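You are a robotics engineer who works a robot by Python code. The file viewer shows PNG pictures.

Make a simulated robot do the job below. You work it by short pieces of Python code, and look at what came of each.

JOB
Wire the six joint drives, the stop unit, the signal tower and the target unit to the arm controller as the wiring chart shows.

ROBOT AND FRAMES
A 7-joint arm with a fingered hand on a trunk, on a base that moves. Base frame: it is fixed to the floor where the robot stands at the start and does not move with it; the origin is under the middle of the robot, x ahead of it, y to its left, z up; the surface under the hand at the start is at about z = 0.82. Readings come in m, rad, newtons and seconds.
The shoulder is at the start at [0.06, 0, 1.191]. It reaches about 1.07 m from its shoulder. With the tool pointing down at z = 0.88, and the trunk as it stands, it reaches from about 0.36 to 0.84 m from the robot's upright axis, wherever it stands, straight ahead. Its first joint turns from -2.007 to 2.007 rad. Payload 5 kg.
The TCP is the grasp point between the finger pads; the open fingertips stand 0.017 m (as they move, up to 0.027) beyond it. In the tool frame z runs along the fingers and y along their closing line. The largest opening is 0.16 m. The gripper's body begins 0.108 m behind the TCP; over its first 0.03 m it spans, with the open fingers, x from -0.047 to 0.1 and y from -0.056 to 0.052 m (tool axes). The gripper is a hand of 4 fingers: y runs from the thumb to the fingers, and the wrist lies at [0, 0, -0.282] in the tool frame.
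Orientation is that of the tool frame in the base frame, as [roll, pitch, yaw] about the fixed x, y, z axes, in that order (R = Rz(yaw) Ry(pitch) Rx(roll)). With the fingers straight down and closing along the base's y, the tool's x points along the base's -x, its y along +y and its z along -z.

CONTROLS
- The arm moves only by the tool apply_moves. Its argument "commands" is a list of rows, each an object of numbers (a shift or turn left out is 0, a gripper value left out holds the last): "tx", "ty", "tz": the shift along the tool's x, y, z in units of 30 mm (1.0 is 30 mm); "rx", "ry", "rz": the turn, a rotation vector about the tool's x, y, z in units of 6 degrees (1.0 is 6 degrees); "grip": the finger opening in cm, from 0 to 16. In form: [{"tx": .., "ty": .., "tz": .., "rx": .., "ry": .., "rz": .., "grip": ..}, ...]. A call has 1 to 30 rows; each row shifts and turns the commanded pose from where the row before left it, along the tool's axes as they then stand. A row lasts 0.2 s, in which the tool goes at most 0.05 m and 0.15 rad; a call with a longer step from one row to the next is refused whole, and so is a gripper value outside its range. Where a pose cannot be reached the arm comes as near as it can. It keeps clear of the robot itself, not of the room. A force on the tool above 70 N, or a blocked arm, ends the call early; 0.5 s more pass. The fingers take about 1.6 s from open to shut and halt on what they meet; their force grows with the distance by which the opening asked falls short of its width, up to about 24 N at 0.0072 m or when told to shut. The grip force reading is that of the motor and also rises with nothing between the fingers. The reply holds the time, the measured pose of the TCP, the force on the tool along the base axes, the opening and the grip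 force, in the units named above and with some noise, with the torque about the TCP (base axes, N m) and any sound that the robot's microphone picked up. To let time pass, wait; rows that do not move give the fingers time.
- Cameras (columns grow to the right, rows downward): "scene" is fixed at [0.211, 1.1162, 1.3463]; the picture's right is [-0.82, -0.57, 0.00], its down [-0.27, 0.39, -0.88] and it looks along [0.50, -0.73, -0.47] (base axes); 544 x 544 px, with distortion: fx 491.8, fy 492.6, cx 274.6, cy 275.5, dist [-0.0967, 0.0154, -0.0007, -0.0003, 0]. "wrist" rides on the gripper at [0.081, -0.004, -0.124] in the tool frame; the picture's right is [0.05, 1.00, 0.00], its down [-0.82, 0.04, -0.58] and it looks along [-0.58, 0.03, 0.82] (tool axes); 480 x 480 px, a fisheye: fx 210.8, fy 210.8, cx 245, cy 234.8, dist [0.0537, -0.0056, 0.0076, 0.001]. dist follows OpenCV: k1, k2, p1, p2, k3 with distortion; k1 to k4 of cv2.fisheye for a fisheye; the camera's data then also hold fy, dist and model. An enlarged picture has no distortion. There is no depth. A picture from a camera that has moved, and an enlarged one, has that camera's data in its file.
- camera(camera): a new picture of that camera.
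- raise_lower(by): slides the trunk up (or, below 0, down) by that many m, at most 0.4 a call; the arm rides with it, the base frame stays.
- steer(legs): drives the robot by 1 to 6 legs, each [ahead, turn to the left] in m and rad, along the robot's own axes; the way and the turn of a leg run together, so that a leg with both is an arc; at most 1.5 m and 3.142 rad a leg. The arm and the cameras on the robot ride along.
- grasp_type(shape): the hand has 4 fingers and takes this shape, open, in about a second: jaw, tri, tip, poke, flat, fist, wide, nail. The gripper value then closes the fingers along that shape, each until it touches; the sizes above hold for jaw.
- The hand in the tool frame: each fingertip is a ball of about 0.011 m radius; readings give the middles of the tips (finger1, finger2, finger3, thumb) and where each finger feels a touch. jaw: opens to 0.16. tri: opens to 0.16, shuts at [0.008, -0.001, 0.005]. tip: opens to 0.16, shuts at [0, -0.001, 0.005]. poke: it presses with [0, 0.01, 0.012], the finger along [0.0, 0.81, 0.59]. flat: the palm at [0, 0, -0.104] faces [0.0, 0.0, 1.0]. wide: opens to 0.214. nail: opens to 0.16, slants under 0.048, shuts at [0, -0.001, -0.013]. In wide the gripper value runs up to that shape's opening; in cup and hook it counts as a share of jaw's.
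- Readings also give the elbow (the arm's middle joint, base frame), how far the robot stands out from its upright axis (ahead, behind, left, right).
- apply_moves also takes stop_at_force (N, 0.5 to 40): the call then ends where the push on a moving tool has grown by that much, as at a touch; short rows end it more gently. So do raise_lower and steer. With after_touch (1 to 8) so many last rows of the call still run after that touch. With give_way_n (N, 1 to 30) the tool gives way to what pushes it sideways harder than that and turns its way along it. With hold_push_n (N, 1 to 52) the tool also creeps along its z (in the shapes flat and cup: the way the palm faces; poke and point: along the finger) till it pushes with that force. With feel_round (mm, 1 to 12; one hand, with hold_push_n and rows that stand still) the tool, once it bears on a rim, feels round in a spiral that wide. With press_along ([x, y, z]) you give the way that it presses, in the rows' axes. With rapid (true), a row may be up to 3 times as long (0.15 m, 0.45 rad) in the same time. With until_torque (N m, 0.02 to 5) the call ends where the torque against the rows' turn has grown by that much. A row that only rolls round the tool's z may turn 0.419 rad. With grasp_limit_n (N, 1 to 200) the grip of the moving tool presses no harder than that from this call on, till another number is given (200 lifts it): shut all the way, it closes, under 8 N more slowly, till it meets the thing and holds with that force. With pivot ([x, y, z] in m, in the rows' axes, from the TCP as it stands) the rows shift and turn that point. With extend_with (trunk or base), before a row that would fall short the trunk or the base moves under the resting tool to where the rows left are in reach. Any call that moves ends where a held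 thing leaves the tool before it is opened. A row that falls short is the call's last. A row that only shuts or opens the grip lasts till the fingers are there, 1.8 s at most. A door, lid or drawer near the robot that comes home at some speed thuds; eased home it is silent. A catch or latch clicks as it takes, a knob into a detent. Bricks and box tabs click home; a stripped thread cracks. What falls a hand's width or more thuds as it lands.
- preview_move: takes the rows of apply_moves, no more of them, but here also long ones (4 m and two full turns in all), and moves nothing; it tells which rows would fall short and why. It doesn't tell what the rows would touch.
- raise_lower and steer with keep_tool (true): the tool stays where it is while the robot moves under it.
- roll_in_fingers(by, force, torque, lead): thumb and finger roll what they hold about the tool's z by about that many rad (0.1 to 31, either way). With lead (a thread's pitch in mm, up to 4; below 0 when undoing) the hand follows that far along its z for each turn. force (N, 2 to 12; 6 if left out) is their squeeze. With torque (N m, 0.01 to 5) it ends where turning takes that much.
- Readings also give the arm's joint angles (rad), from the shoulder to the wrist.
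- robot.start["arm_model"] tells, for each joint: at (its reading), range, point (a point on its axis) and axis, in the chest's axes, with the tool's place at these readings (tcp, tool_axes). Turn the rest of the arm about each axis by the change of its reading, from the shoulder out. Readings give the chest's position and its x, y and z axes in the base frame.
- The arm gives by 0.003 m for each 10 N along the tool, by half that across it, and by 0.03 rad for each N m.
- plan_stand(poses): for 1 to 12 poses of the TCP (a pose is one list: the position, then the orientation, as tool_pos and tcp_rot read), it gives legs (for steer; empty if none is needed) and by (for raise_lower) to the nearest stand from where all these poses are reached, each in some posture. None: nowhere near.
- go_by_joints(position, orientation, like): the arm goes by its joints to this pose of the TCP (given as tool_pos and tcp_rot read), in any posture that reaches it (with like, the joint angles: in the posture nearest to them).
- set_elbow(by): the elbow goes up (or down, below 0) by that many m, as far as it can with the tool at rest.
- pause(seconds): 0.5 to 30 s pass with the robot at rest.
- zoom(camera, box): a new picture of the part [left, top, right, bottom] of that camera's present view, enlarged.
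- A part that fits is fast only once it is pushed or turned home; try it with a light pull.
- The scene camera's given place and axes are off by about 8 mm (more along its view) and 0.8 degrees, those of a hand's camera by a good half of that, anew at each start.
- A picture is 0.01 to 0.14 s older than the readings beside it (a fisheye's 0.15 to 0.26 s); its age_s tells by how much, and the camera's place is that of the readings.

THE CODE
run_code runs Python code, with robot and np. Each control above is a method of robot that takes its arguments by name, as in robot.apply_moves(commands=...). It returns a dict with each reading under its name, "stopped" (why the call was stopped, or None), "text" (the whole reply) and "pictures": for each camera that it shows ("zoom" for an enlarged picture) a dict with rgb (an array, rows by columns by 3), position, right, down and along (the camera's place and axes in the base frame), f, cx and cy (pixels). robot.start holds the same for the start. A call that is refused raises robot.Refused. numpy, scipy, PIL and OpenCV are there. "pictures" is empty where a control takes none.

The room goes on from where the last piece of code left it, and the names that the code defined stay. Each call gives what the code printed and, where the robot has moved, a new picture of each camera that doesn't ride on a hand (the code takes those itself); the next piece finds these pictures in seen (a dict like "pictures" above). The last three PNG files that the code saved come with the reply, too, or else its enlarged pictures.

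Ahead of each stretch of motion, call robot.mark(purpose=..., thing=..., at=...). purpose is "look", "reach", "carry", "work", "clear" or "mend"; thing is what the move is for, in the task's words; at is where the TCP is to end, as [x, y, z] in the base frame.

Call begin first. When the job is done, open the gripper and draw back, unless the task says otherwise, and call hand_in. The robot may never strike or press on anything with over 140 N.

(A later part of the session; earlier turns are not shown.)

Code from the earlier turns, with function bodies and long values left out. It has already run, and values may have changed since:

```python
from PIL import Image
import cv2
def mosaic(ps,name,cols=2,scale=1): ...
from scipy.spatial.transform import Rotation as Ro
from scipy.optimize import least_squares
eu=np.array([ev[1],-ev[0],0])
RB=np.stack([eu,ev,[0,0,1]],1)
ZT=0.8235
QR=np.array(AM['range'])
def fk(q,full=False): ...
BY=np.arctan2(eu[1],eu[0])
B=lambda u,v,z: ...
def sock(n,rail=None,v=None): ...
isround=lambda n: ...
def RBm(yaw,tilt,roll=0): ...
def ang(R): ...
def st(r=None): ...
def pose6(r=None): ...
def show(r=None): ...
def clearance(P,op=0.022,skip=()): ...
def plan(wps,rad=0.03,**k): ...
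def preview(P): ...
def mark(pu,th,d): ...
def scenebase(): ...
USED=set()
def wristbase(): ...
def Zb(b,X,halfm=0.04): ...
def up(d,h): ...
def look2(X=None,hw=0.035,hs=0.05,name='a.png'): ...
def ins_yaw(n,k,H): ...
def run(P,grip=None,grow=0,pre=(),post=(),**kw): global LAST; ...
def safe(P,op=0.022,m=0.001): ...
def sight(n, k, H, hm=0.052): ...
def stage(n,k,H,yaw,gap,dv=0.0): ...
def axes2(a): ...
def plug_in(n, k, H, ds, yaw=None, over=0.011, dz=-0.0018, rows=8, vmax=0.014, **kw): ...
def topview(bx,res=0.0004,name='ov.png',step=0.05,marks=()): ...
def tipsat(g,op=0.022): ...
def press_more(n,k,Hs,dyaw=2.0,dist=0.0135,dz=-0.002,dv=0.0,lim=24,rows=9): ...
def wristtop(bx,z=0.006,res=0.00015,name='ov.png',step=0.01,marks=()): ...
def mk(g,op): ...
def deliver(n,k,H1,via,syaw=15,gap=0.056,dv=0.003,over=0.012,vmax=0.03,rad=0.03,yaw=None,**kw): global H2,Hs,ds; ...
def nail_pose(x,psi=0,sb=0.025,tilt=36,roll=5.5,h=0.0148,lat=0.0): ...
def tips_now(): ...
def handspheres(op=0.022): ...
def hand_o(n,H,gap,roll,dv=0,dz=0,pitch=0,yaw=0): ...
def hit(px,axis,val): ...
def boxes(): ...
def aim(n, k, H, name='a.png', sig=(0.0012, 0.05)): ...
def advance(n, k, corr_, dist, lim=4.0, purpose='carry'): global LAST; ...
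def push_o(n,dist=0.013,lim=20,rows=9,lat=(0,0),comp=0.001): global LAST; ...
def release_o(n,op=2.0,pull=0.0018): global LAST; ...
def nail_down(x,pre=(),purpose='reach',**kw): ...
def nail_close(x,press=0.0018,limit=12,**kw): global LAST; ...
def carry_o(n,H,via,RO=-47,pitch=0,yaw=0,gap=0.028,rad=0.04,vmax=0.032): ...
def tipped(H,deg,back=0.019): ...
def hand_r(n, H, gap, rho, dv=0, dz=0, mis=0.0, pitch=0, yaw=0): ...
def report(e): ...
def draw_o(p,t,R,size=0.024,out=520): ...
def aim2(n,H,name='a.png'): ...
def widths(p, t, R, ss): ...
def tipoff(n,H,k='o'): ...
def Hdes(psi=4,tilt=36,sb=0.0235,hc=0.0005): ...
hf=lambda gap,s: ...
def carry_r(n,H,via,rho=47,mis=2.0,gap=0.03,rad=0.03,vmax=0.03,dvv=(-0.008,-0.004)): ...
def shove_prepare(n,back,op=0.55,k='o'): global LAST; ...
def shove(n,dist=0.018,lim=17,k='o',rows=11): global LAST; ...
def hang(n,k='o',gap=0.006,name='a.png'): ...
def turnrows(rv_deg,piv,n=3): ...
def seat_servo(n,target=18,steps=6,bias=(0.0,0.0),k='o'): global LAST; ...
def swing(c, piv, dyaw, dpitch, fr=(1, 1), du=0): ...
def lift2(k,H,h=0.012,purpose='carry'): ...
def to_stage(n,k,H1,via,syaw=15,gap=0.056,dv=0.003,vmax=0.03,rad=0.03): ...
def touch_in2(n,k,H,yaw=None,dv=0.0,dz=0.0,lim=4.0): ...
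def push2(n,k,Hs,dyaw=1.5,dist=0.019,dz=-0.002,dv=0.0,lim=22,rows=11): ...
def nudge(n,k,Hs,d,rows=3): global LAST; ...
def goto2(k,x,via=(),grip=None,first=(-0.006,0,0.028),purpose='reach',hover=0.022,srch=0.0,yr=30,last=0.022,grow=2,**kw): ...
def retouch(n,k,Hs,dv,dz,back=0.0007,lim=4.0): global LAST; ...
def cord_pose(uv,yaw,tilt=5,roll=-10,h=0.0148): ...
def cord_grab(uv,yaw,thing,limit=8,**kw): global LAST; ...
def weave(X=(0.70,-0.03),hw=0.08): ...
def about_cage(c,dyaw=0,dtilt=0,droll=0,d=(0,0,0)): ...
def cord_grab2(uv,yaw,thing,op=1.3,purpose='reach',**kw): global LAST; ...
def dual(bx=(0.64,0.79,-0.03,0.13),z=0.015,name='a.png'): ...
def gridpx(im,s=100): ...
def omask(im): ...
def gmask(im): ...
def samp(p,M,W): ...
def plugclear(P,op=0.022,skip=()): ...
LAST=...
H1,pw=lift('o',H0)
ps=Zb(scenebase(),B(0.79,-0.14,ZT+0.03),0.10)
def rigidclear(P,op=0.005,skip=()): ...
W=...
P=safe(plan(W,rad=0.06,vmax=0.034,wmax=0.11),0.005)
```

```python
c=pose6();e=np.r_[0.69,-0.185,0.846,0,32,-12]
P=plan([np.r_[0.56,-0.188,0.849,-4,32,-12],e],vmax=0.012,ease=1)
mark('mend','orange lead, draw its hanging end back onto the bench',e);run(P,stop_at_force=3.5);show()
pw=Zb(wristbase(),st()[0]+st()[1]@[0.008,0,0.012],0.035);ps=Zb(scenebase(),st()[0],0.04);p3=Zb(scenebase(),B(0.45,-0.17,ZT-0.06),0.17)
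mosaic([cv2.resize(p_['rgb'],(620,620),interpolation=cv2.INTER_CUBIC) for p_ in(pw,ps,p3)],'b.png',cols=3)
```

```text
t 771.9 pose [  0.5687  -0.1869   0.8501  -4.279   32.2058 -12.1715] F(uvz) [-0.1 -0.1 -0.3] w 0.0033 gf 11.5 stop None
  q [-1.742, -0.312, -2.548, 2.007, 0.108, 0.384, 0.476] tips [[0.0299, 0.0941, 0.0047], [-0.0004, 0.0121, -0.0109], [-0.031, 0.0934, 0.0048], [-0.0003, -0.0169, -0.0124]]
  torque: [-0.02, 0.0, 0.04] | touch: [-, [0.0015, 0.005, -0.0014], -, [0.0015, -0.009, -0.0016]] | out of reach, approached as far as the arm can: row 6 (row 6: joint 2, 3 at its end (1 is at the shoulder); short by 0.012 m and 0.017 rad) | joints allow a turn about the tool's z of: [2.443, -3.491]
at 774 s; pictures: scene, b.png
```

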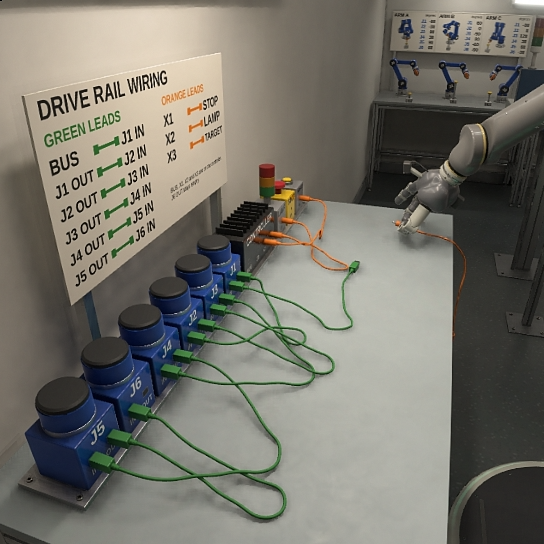

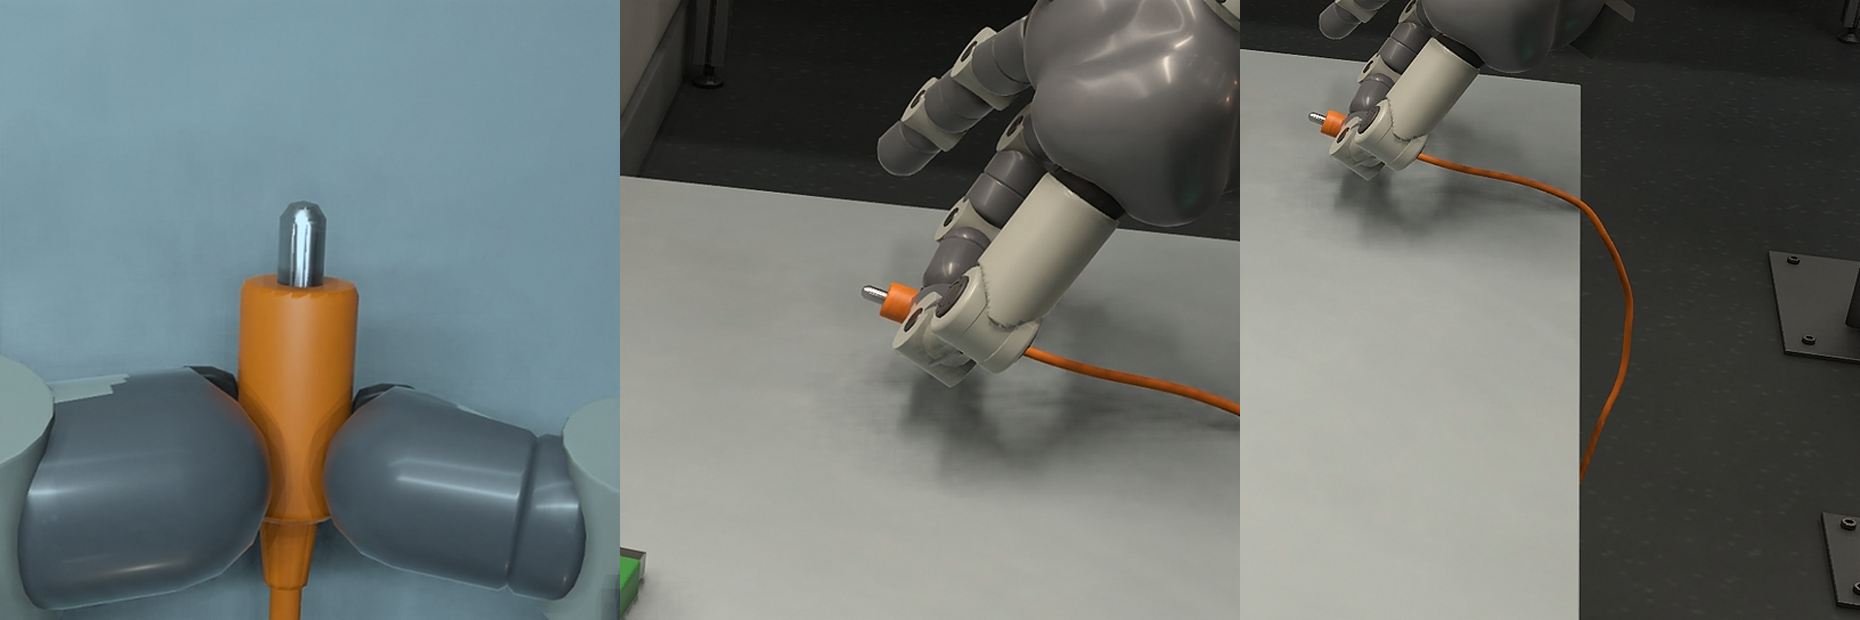

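```python
AM=robot.start['arm_model'];print(AM)
print(LAST['text'])
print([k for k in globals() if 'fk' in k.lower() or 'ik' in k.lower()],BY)
```

```text
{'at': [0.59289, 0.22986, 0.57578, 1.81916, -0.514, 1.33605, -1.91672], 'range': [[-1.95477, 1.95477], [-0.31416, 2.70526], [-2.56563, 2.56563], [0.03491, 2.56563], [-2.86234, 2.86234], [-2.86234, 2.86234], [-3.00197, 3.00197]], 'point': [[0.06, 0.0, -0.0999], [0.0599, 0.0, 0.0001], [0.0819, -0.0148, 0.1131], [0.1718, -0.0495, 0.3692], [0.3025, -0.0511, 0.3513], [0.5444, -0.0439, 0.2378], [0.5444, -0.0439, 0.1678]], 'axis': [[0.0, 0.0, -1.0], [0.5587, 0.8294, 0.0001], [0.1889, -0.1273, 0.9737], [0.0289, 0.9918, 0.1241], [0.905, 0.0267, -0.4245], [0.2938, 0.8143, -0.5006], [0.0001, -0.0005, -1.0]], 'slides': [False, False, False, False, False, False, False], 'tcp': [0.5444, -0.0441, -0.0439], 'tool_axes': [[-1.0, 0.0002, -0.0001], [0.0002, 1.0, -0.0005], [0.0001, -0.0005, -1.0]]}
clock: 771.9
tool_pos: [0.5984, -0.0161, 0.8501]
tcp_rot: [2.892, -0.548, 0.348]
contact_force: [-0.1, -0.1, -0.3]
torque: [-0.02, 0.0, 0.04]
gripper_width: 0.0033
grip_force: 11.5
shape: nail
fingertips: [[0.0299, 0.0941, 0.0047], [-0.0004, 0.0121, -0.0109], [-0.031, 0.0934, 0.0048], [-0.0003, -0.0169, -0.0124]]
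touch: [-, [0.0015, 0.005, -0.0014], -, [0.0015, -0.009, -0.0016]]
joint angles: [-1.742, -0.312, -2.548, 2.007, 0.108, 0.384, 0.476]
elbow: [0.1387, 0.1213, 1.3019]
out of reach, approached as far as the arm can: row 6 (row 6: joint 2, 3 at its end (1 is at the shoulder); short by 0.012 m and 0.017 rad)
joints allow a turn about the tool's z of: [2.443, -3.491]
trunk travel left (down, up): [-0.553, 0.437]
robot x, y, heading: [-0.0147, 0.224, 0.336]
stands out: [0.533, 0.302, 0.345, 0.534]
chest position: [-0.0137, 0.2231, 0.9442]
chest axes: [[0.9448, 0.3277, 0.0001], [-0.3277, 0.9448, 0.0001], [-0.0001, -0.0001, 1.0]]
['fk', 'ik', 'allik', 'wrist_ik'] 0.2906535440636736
at 774 s; pictures: none, as the robot has not moved
```

```python
def tochest(d,dz=0.0):
    Cx=np.array(LAST['chest axes']).T;cp=np.array(LAST['chest position'])+[0,0,dz]
    return Cx.T@(RB@d[:3]-cp),Cx.T@RBm(*d[3:])
q=np.array(LAST['joint angles']);c=pose6();p_,R_=tochest(c);a_,b_=fk(q);print(a_-p_,np.degrees(Ro.from_matrix(R_.T@b_).magnitude()))
def selfmotion(d,dz,q,q3s):
    p,R=tochest(d,dz);out=[]
    for q3 in q3s:
        def f(x):
            a,b=fk(np.r_[x[:2],q3,x[2:]]);return np.r_[(a-p)*10,Ro.from_matrix(R.T@b).as_rotvec()*2]
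        s=least_squares(f,np.r_[q[:2],q[3:]]);q=np.r_[s.x[:2],q3,s.x[2:]]
        out.append(np.r_[q,np.linalg.norm(s.fun),(np.array(LAST['chest axes']).T@fk(q,True)[3][3])[2]])
    return np.array(out)
np.set_printoptions(linewidth=160,suppress=True,precision=3)
for dz in(0,0.1,-0.08):
    print(dz);print(selfmotion(c,dz,q,np.arange(-2.55,0.9,0.3)))
```

```text
[-0.0007  0.0001  0.0003] 0.11207077559649187
0
[[-1.745 -0.313 -2.55   2.006  0.111  0.382  0.476  0.     0.358]
 [-1.501 -0.391 -2.25   2.006 -0.292  0.381  0.824  0.     0.348]
 [-1.295 -0.551 -1.95   2.006 -0.859  0.479  1.251  0.     0.322]
 [-1.179 -0.878 -1.65   2.006 -1.462  0.808  1.504  0.     0.245]
 [-1.217 -1.374 -1.35   2.006 -2.024  1.396  1.397  0.     0.084]
 [-1.385 -1.809 -1.05   2.007 -2.578  1.998  1.041  0.    -0.072]
 [-1.613 -2.079 -0.75   2.007 -3.164  2.507  0.554  0.    -0.163]
 [-1.853 -2.238 -0.45   2.015 -3.983  3.141 -0.219  0.058 -0.211]
 [-2.088 -2.377 -0.15   2.072 -4.211  3.142 -0.441  0.294 -0.252]
 [-2.38  -2.428  0.15   2.119 -4.482  3.142 -0.654  0.414 -0.267]
 [-2.704 -2.364  0.45   2.122 -4.837  3.142 -0.905  0.433 -0.251]
 [-2.982 -2.117  0.75   2.044 -5.294  3.142 -1.247  0.26  -0.176]]
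0.1
[[-1.756 -0.516 -2.55   2.066 -0.127  0.111  0.761  0.     0.32 ]
 [-1.52  -0.634 -2.25   2.066 -1.209  0.241  1.681  0.     0.297]
 [-1.324 -0.863 -1.95   2.066 -1.632  0.536  1.8    0.     0.24 ]
 [-1.216 -1.271 -1.65   2.066 -2.003  1.022  1.636  0.     0.111]
 [-1.252 -1.776 -1.35   2.066 -2.457  1.619  1.273  0.    -0.07 ]
 [-1.409 -2.153 -1.05   2.066 -2.932  2.103  0.839  0.    -0.196]
 [-1.628 -2.368 -0.75   2.067 -3.361  2.441  0.431  0.    -0.256]
 [-1.874 -2.479 -0.45   2.067 -3.755  2.703  0.051  0.    -0.283]
 [-2.131 -2.527 -0.15   2.067 -4.187  2.983 -0.37   0.    -0.293]
 [-2.39  -2.547  0.15   2.081 -4.513  3.142 -0.691  0.057 -0.298]
 [-2.655 -2.51   0.45   2.089 -4.703  3.142 -0.867  0.087 -0.291]
 [-2.902 -2.382  0.75   2.076 -4.95   3.142 -1.096  0.044 -0.26 ]]
-0.08
[[-1.73  -0.196 -2.55   1.912  0.087  0.612  0.434  0.     0.373]
 [-1.476 -0.247 -2.25   1.912 -0.091  0.599  0.585  0.     0.369]
 [-1.256 -0.36  -1.95   1.912 -0.41   0.613  0.837  0.     0.357]
 [-1.128 -0.62  -1.65   1.912 -0.984  0.769  1.203  0.     0.313]
 [-1.171 -1.084 -1.35   1.912 -1.668  1.251  1.353  0.     0.189]
 [-1.353 -1.542 -1.05   1.912 -2.286  1.876  1.135  0.     0.031]
 [-1.593 -1.845 -0.75   1.912 -2.939  2.466  0.676  0.    -0.077]
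 [-1.82  -2.041 -0.45   1.931 -3.807  3.141 -0.118  0.142 -0.144]
 [-2.041 -2.219 -0.15   2.014 -4.059  3.141 -0.353  0.482 -0.202]
 [-2.362 -2.303  0.15   2.1   -4.437  3.142 -0.619  0.662 -0.229]
 [-2.797 -2.164  0.45   2.062 -5.125  3.142 -1.018  0.639 -0.186]
 [-3.021 -1.86   0.75   1.947 -5.567  3.142 -1.372  0.279 -0.082]]
at 774 s; pictures: none, as the robot has not moved
```

```python
def margin(d,dz,q):
    S=selfmotion(d,dz,q,np.arange(-2.55,-1.5,0.15));S=S[S[:,7]<1e-3]
    if not len(S): return -9,None
    m=np.minimum(S[:,:7]-QR[:,0],QR[:,1]-S[:,:7]);m[:,2]=1;mm=m.min(1);i=np.argmax(mm);return round(float(mm[i]),2),S[i,:7]
for dz in(-0.15,-0.22,-0.3):
    print(dz,'now',margin(c,dz,q))
    for (u_,v_,y_) in((0.66,-0.17,-5),(0.70,-0.16,0),(0.70,-0.12,0),(0.68,-0.12,10)):
        print('   ',u_,v_,y_,margin(np.r_[u_,v_,0.8246,y_,32,-5.5],dz,q))
```

```text
-0.15 now (0.18, array([-1.718, -0.129, -2.55 ,  1.796,  0.032,  0.815,  0.415]))
    0.66 -0.17 -5 (-0.03, array([-1.908, -0.345, -2.55 ,  1.602, -0.164,  0.85 ,  0.698]))
    0.7 -0.16 0 (-0.12, array([-1.981, -0.43 , -2.55 ,  1.49 , -0.217,  0.904,  0.663]))
    0.7 -0.12 0 (-0.06, array([-2.012, -0.362, -2.55 ,  1.58 , -0.187,  0.855,  0.72 ]))
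    0.68 -0.12 10 (-0.04, array([-1.948, -0.359, -2.55 ,  1.584, -0.059,  0.939,  0.384]))
-0.22 now (0.22, array([-1.714, -0.098, -2.55 ,  1.648, -0.046,  1.018,  0.403]))
    0.66 -0.17 -5 (0.0, array([-1.918, -0.313, -2.55 ,  1.46 , -0.221,  1.049,  0.665]))
    0.7 -0.16 0 (-0.09, array([-1.997, -0.404, -2.55 ,  1.342, -0.278,  1.102,  0.631]))
    0.7 -0.12 0 (-0.05, array([-1.917, -0.359, -2.4  ,  1.437, -0.33 ,  1.053,  0.742]))
    0.68 -0.12 10 (-0.01, array([-1.958, -0.328, -2.55 ,  1.441, -0.132,  1.134,  0.377]))
-0.3 now (0.21, array([-1.729, -0.109, -2.55 ,  1.434, -0.166,  1.257,  0.395]))
    0.66 -0.17 -5 (-0.01, array([-1.948, -0.321, -2.55 ,  1.244, -0.329,  1.295,  0.631]))
    0.7 -0.16 0 (-0.11, array([-2.039, -0.42 , -2.55 ,  1.111, -0.394,  1.357,  0.591]))
    0.7 -0.12 0 (-0.05, array([-1.959, -0.367, -2.4  ,  1.219, -0.433,  1.303,  0.693]))
    0.68 -0.12 10 (-0.04, array([-1.991, -0.337, -2.55 ,  1.223, -0.252,  1.377,  0.367]))
at 774 s; pictures: none, as the robot has not moved
```

```python
for e_ in(np.r_[0.68,-0.14,0.84,8,42,-10],np.r_[0.70,-0.14,0.84,5,46,-12],np.r_[0.70,-0.15,0.84,0,50,-14]): print(e_,margin(e_,-0.2,q),clearance([e_],0.005))
mark('mend','orange lead, lower the trunk to draw it farther in',pose6())
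LAST=robot.raise_lower(by=-0.2,keep_tool=True);show()
```

```text
[  0.68  -0.14   0.84   8.    42.   -10.  ] (0.05, array([-1.861, -0.264, -2.55 ,  1.612,  0.206,  0.856,  0.194])) {'table': 0.0025}
[  0.7   -0.14   0.84   5.    46.   -12.  ] (0.05, array([-1.883, -0.261, -2.55 ,  1.655,  0.306,  0.706,  0.21 ])) {'table': 0.0046}
[  0.7   -0.15   0.84   0.    50.   -14.  ] (0.08, array([-1.87 , -0.229, -2.55 ,  1.733,  0.458,  0.549,  0.181])) {'table': 0.0069}
t 778.1 pose [  0.569  -0.186   0.852  -4.253  32.212 -12.22 ] F(uvz) [-0.  -0.5  0.3] w 0.0033 gf 10.6 stop None
  q [-1.712, -0.101, -2.546, 1.693, -0.023, 0.962, 0.405] tips [[0.0299, 0.0941, 0.0047], [-0.0004, 0.0121, -0.0109], [-0.031, 0.0934, 0.0048], [-0.0003, -0.0169, -0.0124]]
  torque: [0.02, 0.03, 0.01] | touch: [-, [0.0012, 0.0046, -0.0011], -, [0.0008, -0.0092, -0.0003]]
at 778 s; pictures: scene
```

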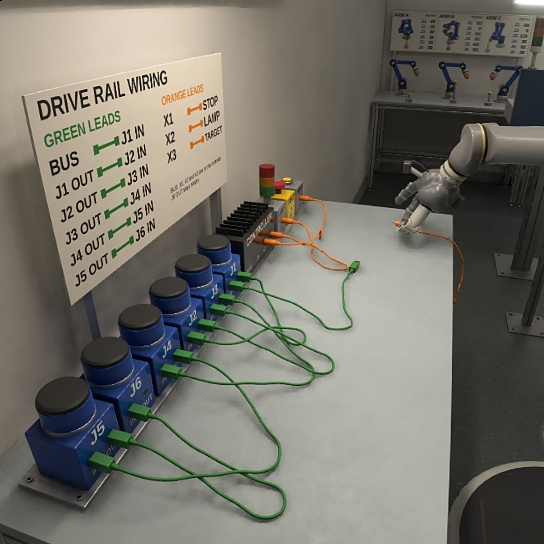

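```python
e=np.r_[0.695,-0.155,0.842,2,47,-13]
P=plan([e],vmax=0.012,ease=1);pv=preview(P);print(pv[:200]);assert 'every row is in reach' in pv
mark('mend','orange lead, draw its hanging end back onto the bench',e);run(P,stop_at_force=3.5);show()
pw=Zb(wristbase(),st()[0]+st()[1]@[0.008,0,0.012],0.035);ps=Zb(scenebase(),st()[0],0.04);p3=Zb(scenebase(),B(0.52,-0.17,ZT-0.03),0.17)
mosaic([cv2.resize(p_['rgb'],(620,620),interpolation=cv2.INTER_CUBIC) for p_ in(pw,ps,p3)],'b.png',cols=3)
```

```text
every row is in reach
fingertips at the last pose, as now bent (base frame): [[0.761, -0.025, 0.88], [0.706, 0.038, 0.85], [0.726, -0.048, 0.836], [0.696, 0.064, 0.845]]
t 788.1 pose [  0.695  -0.154   0.839   2.259  46.694 -13.038] F(uvz) [-0.2  0.9  0.2] w 0.0034 gf 11.0 stop None
  q [-1.646, -0.312, -2.262, 1.672, 0.126, 0.614, 0.394] tips [[0.0299, 0.0941, 0.0047], [-0.0004, 0.0121, -0.0109], [-0.031, 0.0934, 0.0048], [-0.0003, -0.0169, -0.0124]]
  torque: [-0.07, 0.06, 0.01] | touch: [-, [0.0011, 0.0052, -0.0012], -, [0.0012, -0.009, -0.0008]] | joints allow a turn about the tool's z of: [2.793, -3.316]
at 790 s; pictures: scene, b.png
```

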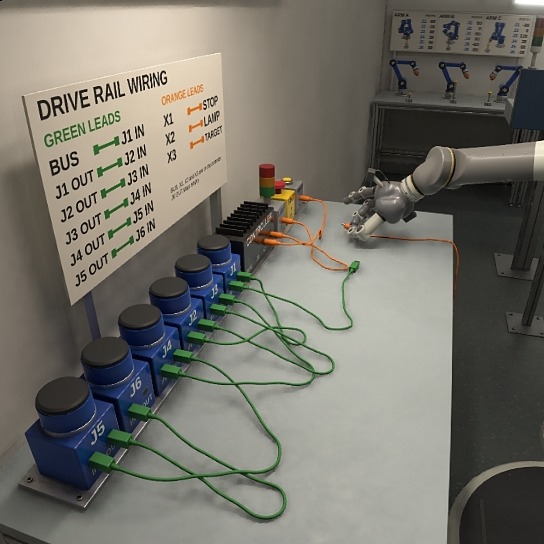

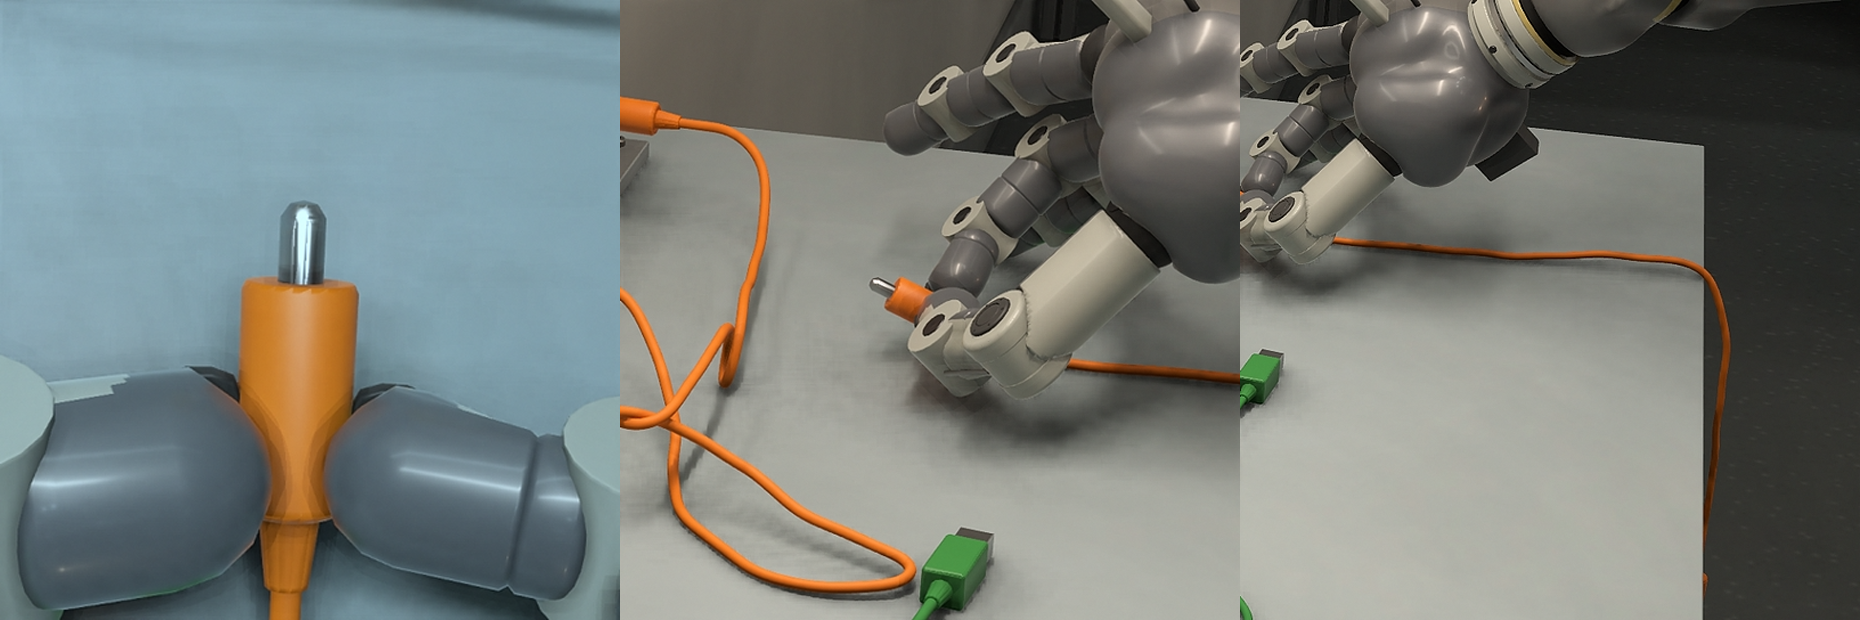

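```python
q=np.array(LAST['joint angles'])
e=np.r_[0.735,-0.152,0.838,2,60,-13];print(margin(e,0,q),clearance([e],0.005))
P=plan([e],vmax=0.008,wmax=0.04,ease=1);pv=preview(P);print(pv[:300]);assert 'every row is in reach' in pv
mark('mend','orange lead, draw its hanging end back onto the bench',e);run(P,stop_at_force=3.5);show()
ps=Zb(scenebase(),st()[0]-eu*0.04,0.06);p3=Zb(scenebase(),B(0.47,-0.17,ZT-0.05),0.1)
mosaic([cv2.resize(p_['rgb'],(700,700),interpolation=cv2.INTER_CUBIC) for p_ in(ps,p3)],'b.png',cols=2)
```

```text
(-0.0, array([-1.866, -0.316, -2.55 ,  1.737,  0.949,  0.516, -0.317])) {'table': 0.001}
every row is in reach
fingertips at the last pose, as now bent (base frame): [[0.793, -0.012, 0.884], [0.743, 0.05, 0.847], [0.77, -0.033, 0.833], [0.732, 0.077, 0.842]]
t 792.3 pose [  0.734  -0.151   0.841   1.618  60.221 -12.982] F(uvz) [ 0.3  0.2 -0.1] w 0.0034 gf 10.8 stop None
  q [-1.862, -0.312, -2.548, 1.74, 0.955, 0.513, -0.318] tips [[0.0299, 0.0941, 0.0047], [-0.0004, 0.0121, -0.0109], [-0.031, 0.0934, 0.0048], [-0.0003, -0.0169, -0.0124]]
  torque: [0.03, 0.01, -0.01] | touch: [-, [0.0, 0.0046, -0.0013], -, [0.0, -0.01, -0.0024]] | joints allow a turn about the tool's z of: [3.316, -2.618]
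at 792 s; pictures: scene, b.png
```

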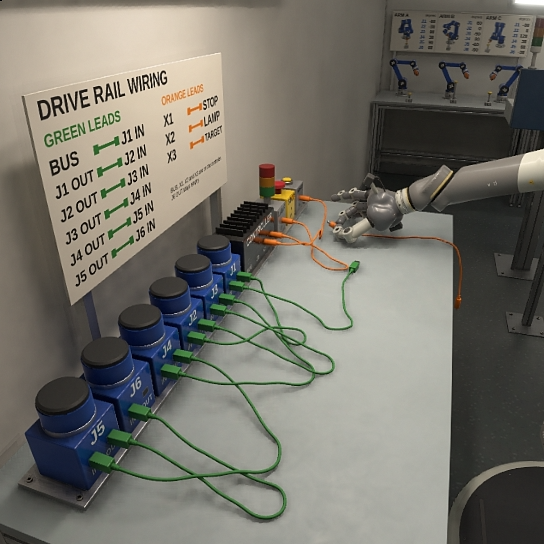

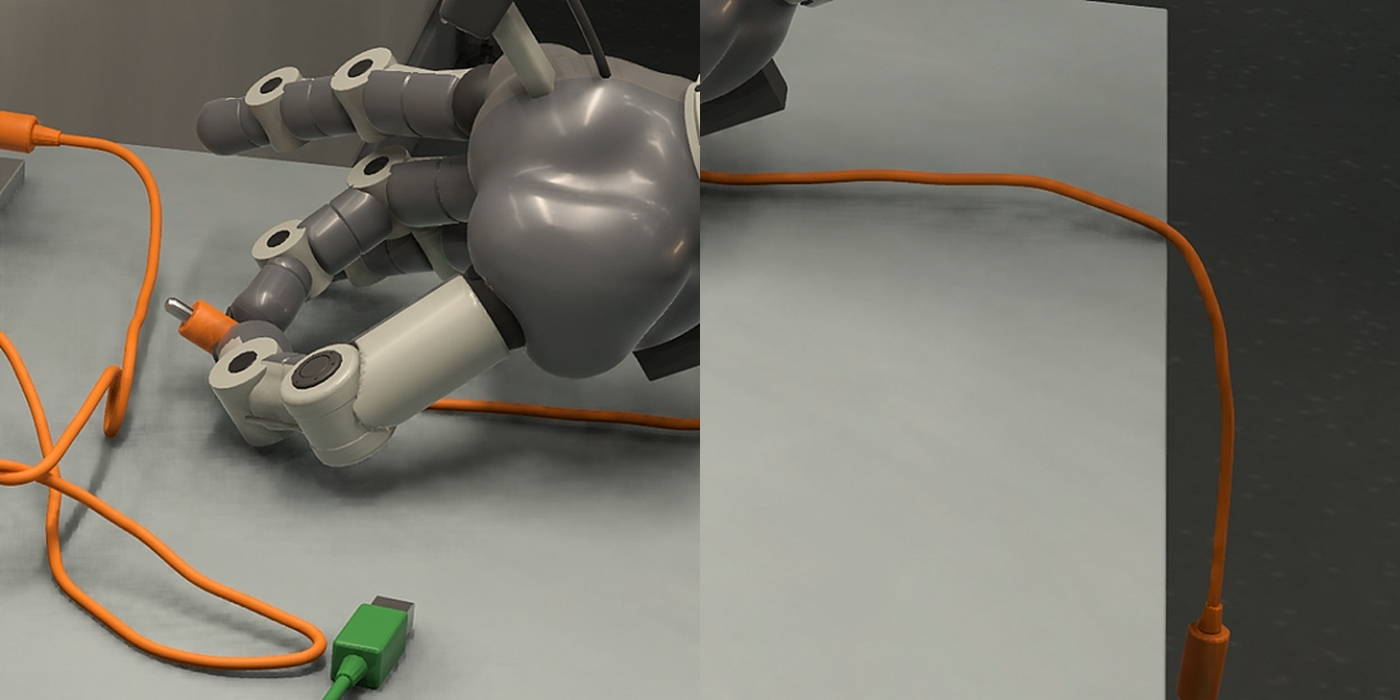

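```python
q=np.array(LAST['joint angles']);Cx=np.array(LAST['chest axes']).T;cp=np.array(LAST['chest position'])
def benchpose(qq):
    a,b=fk(qq);return np.r_[RB.T@(Cx@a+cp),ang(Cx@b)]
for e_ in(np.r_[0.655,-0.085,0.98,2,60,-13],np.r_[0.64,-0.085,0.99,0,60,-10],np.r_[0.625,-0.085,1.0,0,60,-10],np.r_[0.61,-0.085,1.02,0,60,-10]):
    S=selfmotion(e_,0,q,[-2.55,-2.3,-2.0]);print(e_);print(S)
    p_,R_=tochest(e_);qn=selfmotion(e_,0,np.r_[0.5,0.1,-0.2,S[0,3:7]],[-0.2])[0];print('  normal',qn)
    T=np.array([benchpose(S[0,:7]*(1-s)+qn[:7]*s) for s in np.linspace(0,1,11)]);print('  excursion',(T-e_).min(0),(T-e_).max(0))
```

```text
[  0.655  -0.085   0.98    2.     60.    -13.   ]
[[-1.716  0.07  -2.55   1.768  0.774  0.881 -0.125  0.     0.388]
 [-1.442  0.089 -2.3    1.769  0.805  0.909 -0.154  0.     0.388]
 [-1.073  0.159 -2.     1.769  0.882  0.996 -0.231  0.     0.385]]
  normal [ 0.59  -0.058 -0.2    1.768  0.713  0.829 -0.066  0.     0.389]
  excursion [ 0.    -0.011 -0.035 -0.    -2.301 -0.   ] [ 0.009 -0.     0.     0.439  0.     2.845]
[  0.64   -0.085   0.99    0.     60.    -10.   ]
[[-1.674  0.106 -2.55   1.769  0.762  0.94  -0.074  0.     0.388]
 [-1.385  0.136 -2.3    1.769  0.807  0.987 -0.119  0.     0.387]
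 [-0.945  0.277 -2.     1.769  0.936  1.166 -0.255  0.     0.377]]
  normal [ 0.605 -0.088 -0.2    1.769  0.669  0.861  0.017  0.     0.389]
  excursion [ 0.    -0.016 -0.051 -0.    -3.487 -0.   ] [ 0.012 -0.     0.     0.423  0.     4.291]
[  0.625  -0.085   1.      0.     60.    -10.   ]
[[-1.627  0.14  -2.55   1.771  0.763  1.006 -0.103  0.     0.388]
 [-1.321  0.183 -2.3    1.771  0.82   1.074 -0.163  0.     0.385]
 [-0.719  0.474 -2.     1.762  1.014  1.478 -0.409  0.022  0.352]]
  normal [ 0.627 -0.116 -0.2    1.771  0.643  0.899  0.017  0.     0.389]
  excursion [ 0.    -0.022 -0.066 -0.    -4.445 -0.   ] [ 0.016 -0.     0.     0.453  0.     5.76 ]
[  0.61   -0.085   1.02    0.     60.    -10.   ]
[[-1.576  0.171 -2.55   1.744  0.739  1.093 -0.112  0.     0.387]
 [-1.249  0.228 -2.3    1.744  0.81   1.183 -0.188  0.     0.383]
 [-0.68   0.448 -2.     1.697  0.943  1.562 -0.406  0.099  0.356]]
  normal [ 0.648 -0.141 -0.2    1.744  0.594  0.958  0.036  0.     0.389]
  excursion [ 0.    -0.029 -0.079 -0.    -5.214 -0.   ] [ 0.019 -0.     0.     0.449  0.     7.144]
at 792 s; pictures: none, as the robot has not moved
```

```python
e=np.r_[0.670,-0.098,0.953,2,60,-13];print(selfmotion(e,0,q,[-2.55,-2.3]))
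P=plan([pose6()+[-0.008,0.006,0.03,0,0,0],e],vmax=0.012,ease=2);pv=preview(P);print(pv[:200]);assert 'every row is in reach' in pv
mark('mend','orange lead, lift it to bring its hanging end back',e);run(P,post=[{'tx':0}]);show()
ps=Zb(scenebase(),st()[0]-eu*0.01,0.04);p3=Zb(scenebase(),B(0.52,-0.14,ZT),0.22)
mosaic([cv2.resize(p_['rgb'],(700,700),interpolation=cv2.INTER_CUBIC) for p_ in(ps,p3)],'b.png',cols=2)
q=np.array(LAST['joint angles']);c=pose6()
for q3 in(-0.6,-0.3,0):
    qn=selfmotion(c,0,np.r_[0.8+q3,0.0,q3,q[3:7]],[q3])[0];print('  normal',qn)
    T=np.array([benchpose(q*(1-s)+qn[:7]*s) for s in np.linspace(0,1,11)]);print('  excursion',(T-c).min(0),(T-c).max(0))
```

```text
[[-1.751  0.001 -2.55   1.777  0.803  0.797 -0.149  0.     0.387]
 [-1.501  0.002 -2.3    1.777  0.804  0.798 -0.15   0.     0.387]]
every row is in reach
fingertips at the last pose, as now bent (base frame): [[0.718, 0.02, 0.996], [0.666, 0.082, 0.96], [0.694, -0.001, 0.945], [0.656, 0.108, 0.954]]
t 795.6 pose [  0.672  -0.102   0.953   2.14   60.155 -12.975] F(uvz) [ 0.2 -0.2  0. ] w 0.0033 gf 11.0 stop None
  q [-1.443, -0.005, -2.244, 1.773, 0.805, 0.798, -0.155] tips [[0.0299, 0.0941, 0.0047], [-0.0004, 0.0121, -0.0109], [-0.031, 0.0934, 0.0048], [-0.0003, -0.0169, -0.0124]]
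  torque: [-0.06, -0.02, 0.01] | touch: [-, [0.0006, 0.0053, -0.0016], -, [-0.0003, -0.0086, -0.0019]] | joints allow a turn about the tool's z of: [3.142, -2.793]
  normal [ 0.208  0.011 -0.6    1.766  0.814  0.811 -0.166  0.     0.387]
  excursion [-0.002  0.     0.001 -0.168  0.002 -0.313] [ 0.     0.001  0.004 -0.     0.214 -0.006]
  normal [ 0.505  0.009 -0.3    1.766  0.81   0.807 -0.162  0.     0.387]
  excursion [-0.002  0.     0.001 -0.166 -0.005 -0.34 ] [ 0.     0.002  0.004 -0.     0.191 -0.006]
  normal [ 0.803  0.009  0.     1.766  0.807  0.805 -0.159  0.     0.387]
  excursion [-0.002  0.     0.001 -0.165 -0.039 -0.375] [ 0.     0.002  0.004 -0.     0.166 -0.006]
at 796 s; pictures: scene, b.png
```

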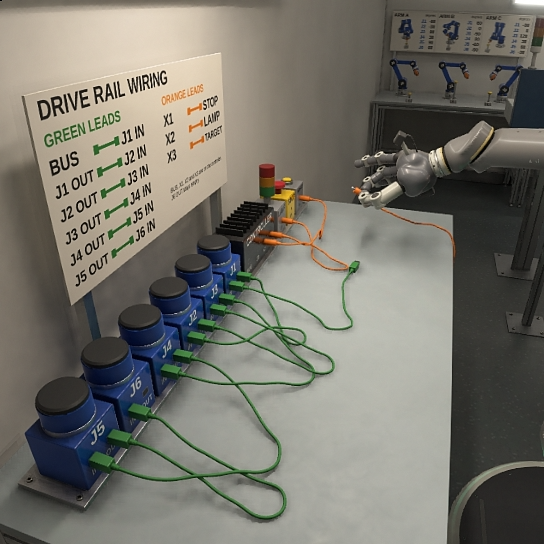

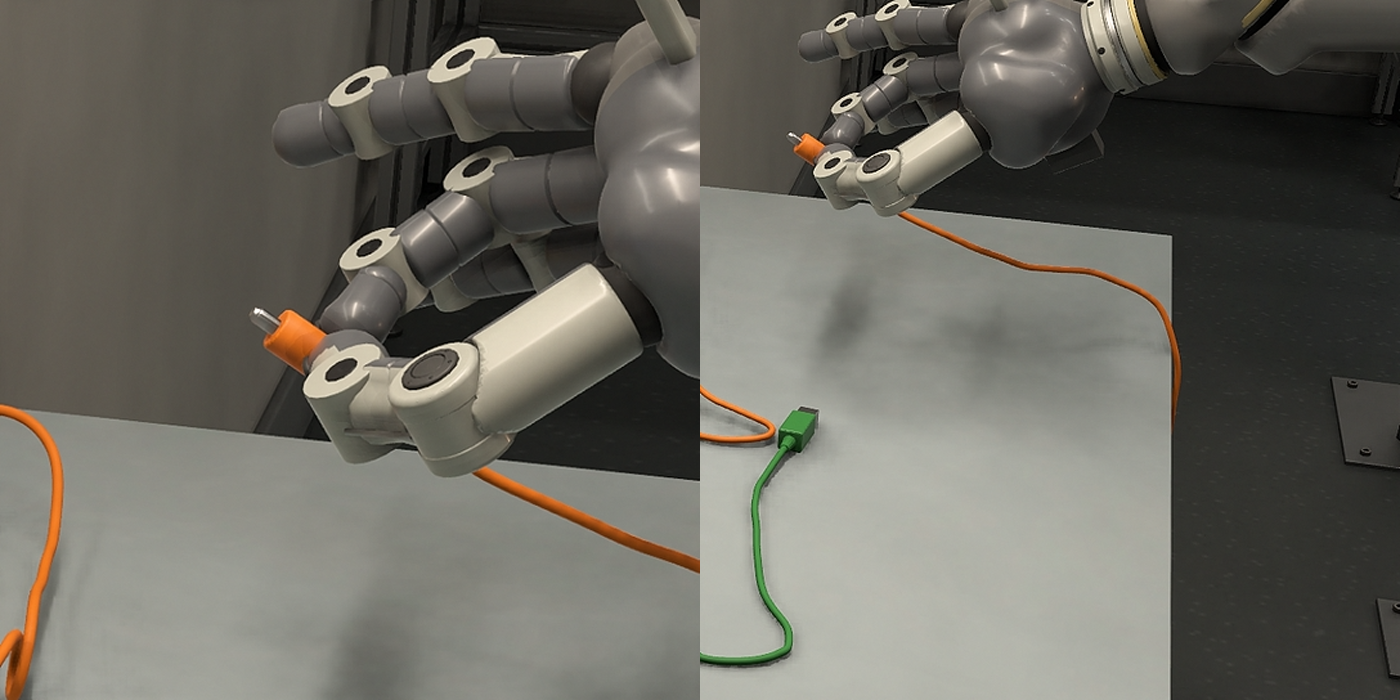

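```python
e=np.r_[0.688,-0.108,0.962,2,60,-13]
qn=selfmotion(e,0,np.r_[0.65,0.05,-0.15,q[3:7]],[-0.15])[0];print(qn)
T=np.array([benchpose(q*(1-s)+qn[:7]*s) for s in np.linspace(0,1,11)]);print((T-c).min(0),(T-c).max(0))
rpy=Ro.from_matrix(RBm(*e[3:])).as_euler('xyz');print(rpy,LAST['tcp_rot'])
mark('mend','orange lead, arm back into its normal posture',e)
LAST=robot.go_by_joints(position=[float(x) for x in RB@e[:3]],orientation=[float(x) for x in rpy],like=[float(x) for x in qn[:7]]);show()
ps=Zb(scenebase(),st()[0]-eu*0.01,0.04);p3=Zb(scenebase(),B(0.52,-0.14,ZT),0.22)
mosaic([cv2.resize(p_['rgb'],(700,700),interpolation=cv2.INTER_CUBIC) for p_ in(ps,p3)],'b.png',cols=2)
```

```text
[ 0.642  0.048 -0.15   1.698  0.773  0.812 -0.109  0.     0.385]
[-0.002 -0.006  0.001 -0.216 -0.451 -1.487] [ 0.016  0.003  0.014 -0.046  0.28  -0.021]
[ 2.709 -1.004  0.697] [2.708, -1.007, 0.701]
t 802.0 pose [  0.687  -0.108   0.962   1.999  60.057 -13.045] F(uvz) [-0.3  0.4 -0.2] w 0.0034 gf 10.9 stop None
  q [0.508, 0.047, -0.291, 1.702, 0.785, 0.82, -0.122] tips [[0.0299, 0.0941, 0.0047], [-0.0004, 0.0121, -0.0109], [-0.031, 0.0934, 0.0048], [-0.0003, -0.0169, -0.0124]]
  torque: [0.02, -0.04, 0.0] | touch: [-, [-0.0003, 0.0046, -0.0014], -, [0.0005, -0.0089, -0.0027]]
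at 802 s; pictures: scene, b.png
```

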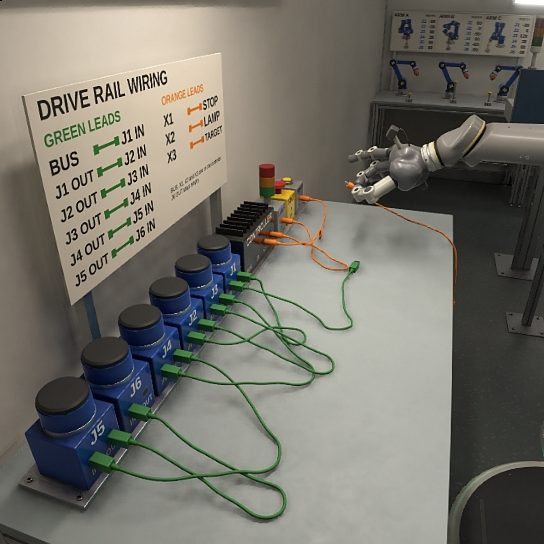

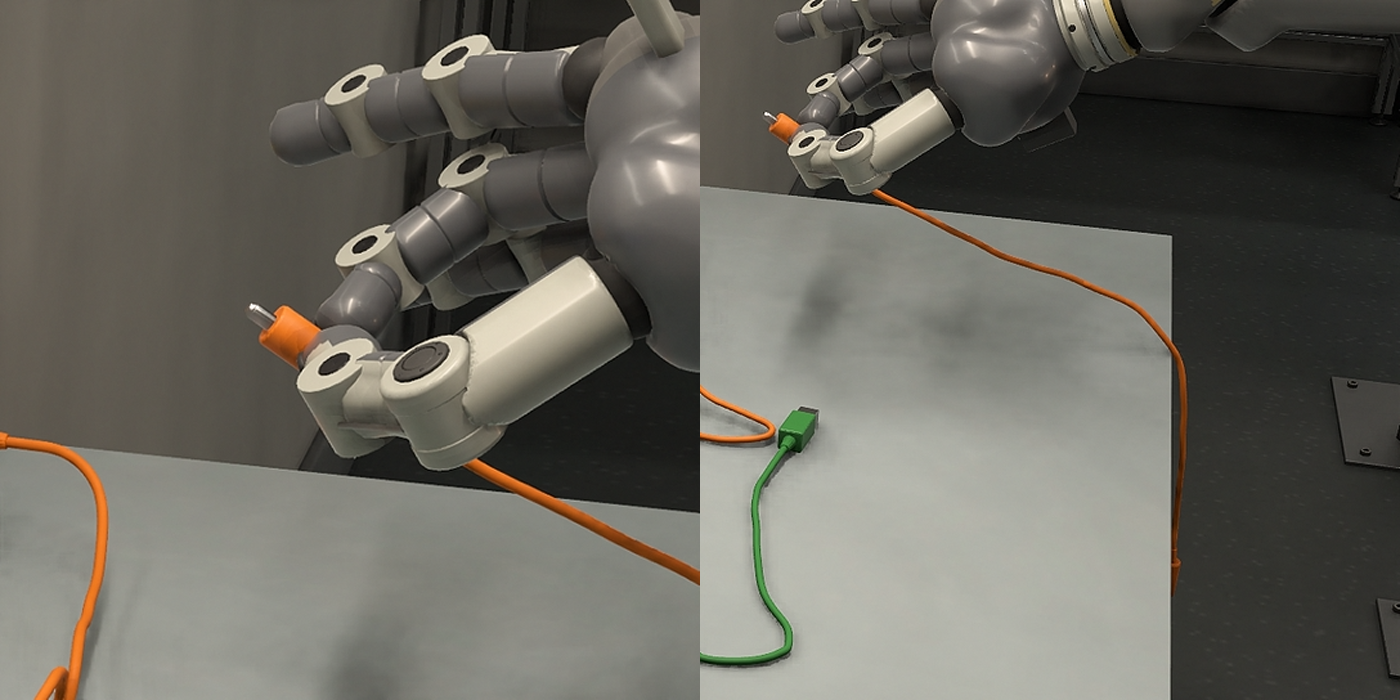

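```python
mark('mend','orange lead, lift its hanging plug back over the bench edge',up(pose6(),0.2))
LAST=robot.raise_lower(by=0.2,stop_at_force=3.0);show()
ps=Zb(scenebase(),st()[0]-eu*0.01,0.04);p3=Zb(scenebase(),B(0.46,-0.14,ZT+0.01),0.1)
mosaic([cv2.resize(p_['rgb'],(700,700),interpolation=cv2.INTER_CUBIC) for p_ in(ps,p3)],'b.png',cols=2)
```

```text
t 815.0 pose [  0.687  -0.109   1.162   1.999  60.057 -13.045] F(uvz) [-0.7  0.6  0.1] w 0.0034 gf 11.0 stop None
  q [0.532, 0.047, -0.265, 1.698, 0.78, 0.82, -0.119] tips [[0.0299, 0.0941, 0.0047], [-0.0004, 0.0121, -0.0109], [-0.031, 0.0934, 0.0048], [-0.0003, -0.0169, -0.0124]]
  torque: [0.01, -0.02, -0.01] | touch: [-, [-0.0002, 0.0049, -0.0015], -, [-0.0006, -0.0082, -0.0025]]
at 815 s; pictures: scene, b.png
```

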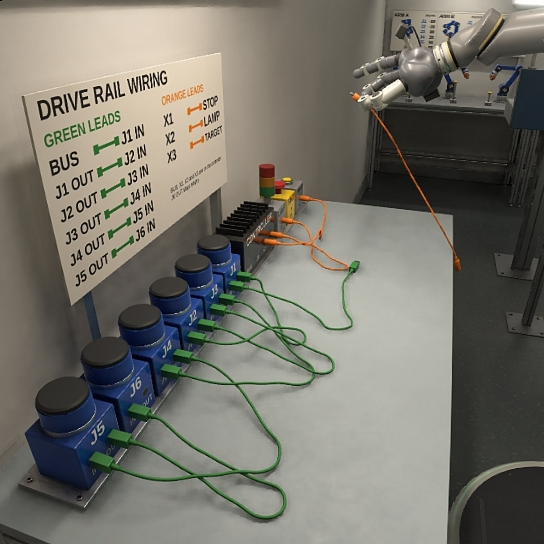

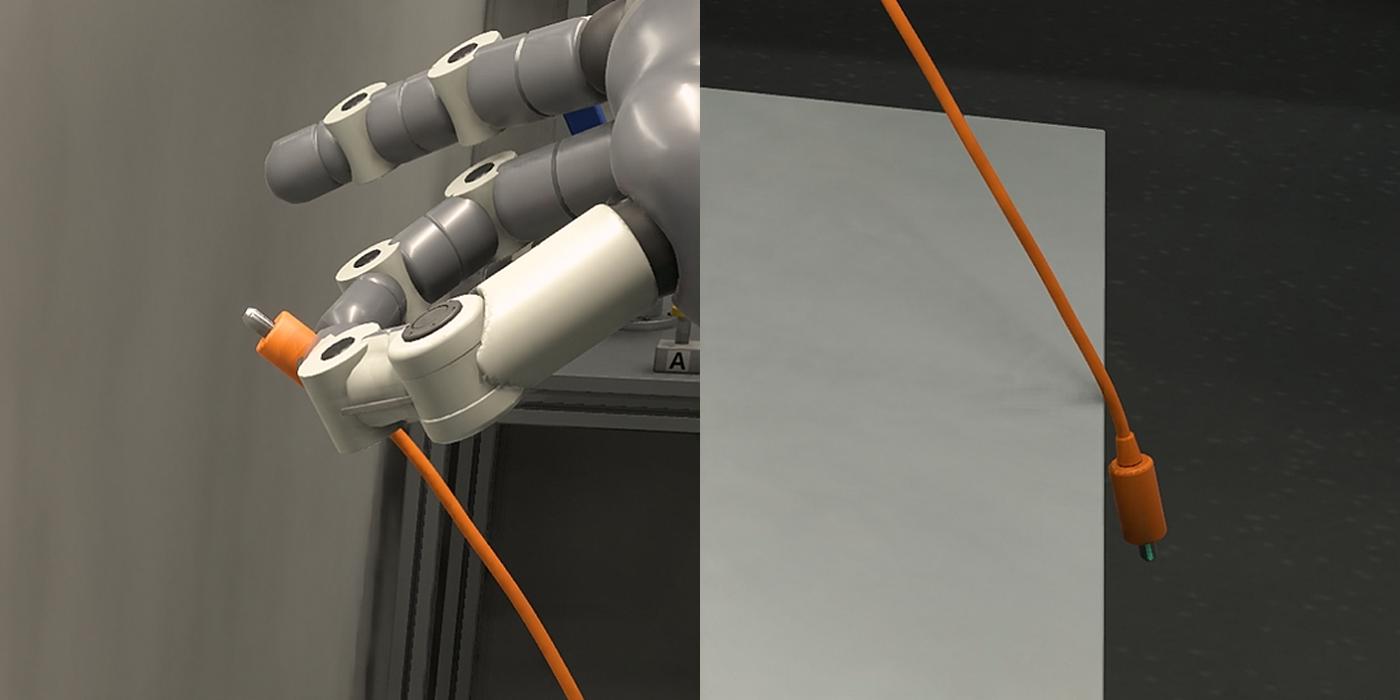

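```python
q=np.array(LAST['joint angles'])
def q2path(P,q):
    out=[]
    for d_ in P:
        s=selfmotion(d_,0,q,[-0.25])[0];q=s[:7];out.append(s[:8])
    return np.array(out)
W1=np.r_[0.685,-0.10,1.222,8,60,-12];W2=np.r_[0.665,-0.02,1.252,28,55,-10];W3=np.r_[0.58,0.045,1.297,50,50,-8]
W4=np.r_[0.59,0.015,1.21,45,48,-8];W5=np.r_[0.66,-0.08,1.02,20,42,-8];W6=np.r_[0.70,-0.14,0.875,-5,32,-8]
print(q2path(plan([W1,W2,W3,W4,W5,W6],vmax=0.06,wmax=0.2),q))
P=plan([W1],vmax=0.01,ease=1);pv=preview(P);assert 'every row is in reach' in pv
mark('mend','orange lead, lift its hanging plug back over the bench edge',W1);run(P,stop_at_force=3.0);show()
ps=Zb(scenebase(),st()[0]-eu*0.01,0.04);p3=Zb(scenebase(),B(0.48,-0.14,ZT+0.01),0.1)
mosaic([cv2.resize(p_['rgb'],(700,700),interpolation=cv2.INTER_CUBIC) for p_ in(ps,p3)],'b.png',cols=2)
```

```text
[[ 0.561  0.053 -0.25   1.638  0.728  0.902 -0.106  0.   ]
 [ 0.588  0.074 -0.25   1.519  0.65   1.081 -0.122  0.   ]
 [ 0.596  0.094 -0.25   1.411  0.547  1.359 -0.23   0.   ]
 [ 0.598  0.115 -0.25   1.311  0.44   1.63  -0.361  0.   ]
 [ 0.626  0.119 -0.25   1.223  0.3    1.945 -0.552  0.   ]
 [ 0.635  0.108 -0.25   1.223  0.176  2.133 -0.727  0.   ]
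 [ 0.632  0.084 -0.25   1.379  0.236  1.944 -0.693  0.   ]
 [ 0.623  0.082 -0.25   1.495  0.307  1.73  -0.603  0.   ]
 [ 0.609  0.098 -0.25   1.585  0.377  1.518 -0.501  0.   ]
 [ 0.594  0.131 -0.25   1.655  0.445  1.318 -0.403  0.   ]
 [ 0.575  0.18  -0.25   1.705  0.51   1.129 -0.302  0.   ]
 [ 0.536  0.232 -0.25   1.744  0.526  0.92  -0.112  0.   ]
 [ 0.495  0.308 -0.25   1.75   0.489  0.741  0.136  0.   ]
 [ 0.471  0.373 -0.25   1.732  0.429  0.652  0.33   0.   ]
 [ 0.461  0.41  -0.25   1.717  0.387  0.618  0.435  0.   ]]
t 818.0 pose [  0.686  -0.1     1.222   8.277  59.706 -11.961] F(uvz) [-0.3  0.3 -0.3] w 0.0034 gf 10.7 stop None
  q [0.557, 0.079, -0.284, 1.506, 0.648, 1.086, -0.113] tips [[0.0299, 0.0941, 0.0047], [-0.0004, 0.0121, -0.0109], [-0.031, 0.0934, 0.0048], [-0.0003, -0.0169, -0.0124]]
  torque: [-0.01, 0.03, -0.02] | touch: [-, [0.0001, 0.0051, -0.0019], -, [0.0001, -0.0087, -0.002]] | joints allow a turn about the tool's z of: [3.142, -2.793]
at 819 s; pictures: scene, b.png
```

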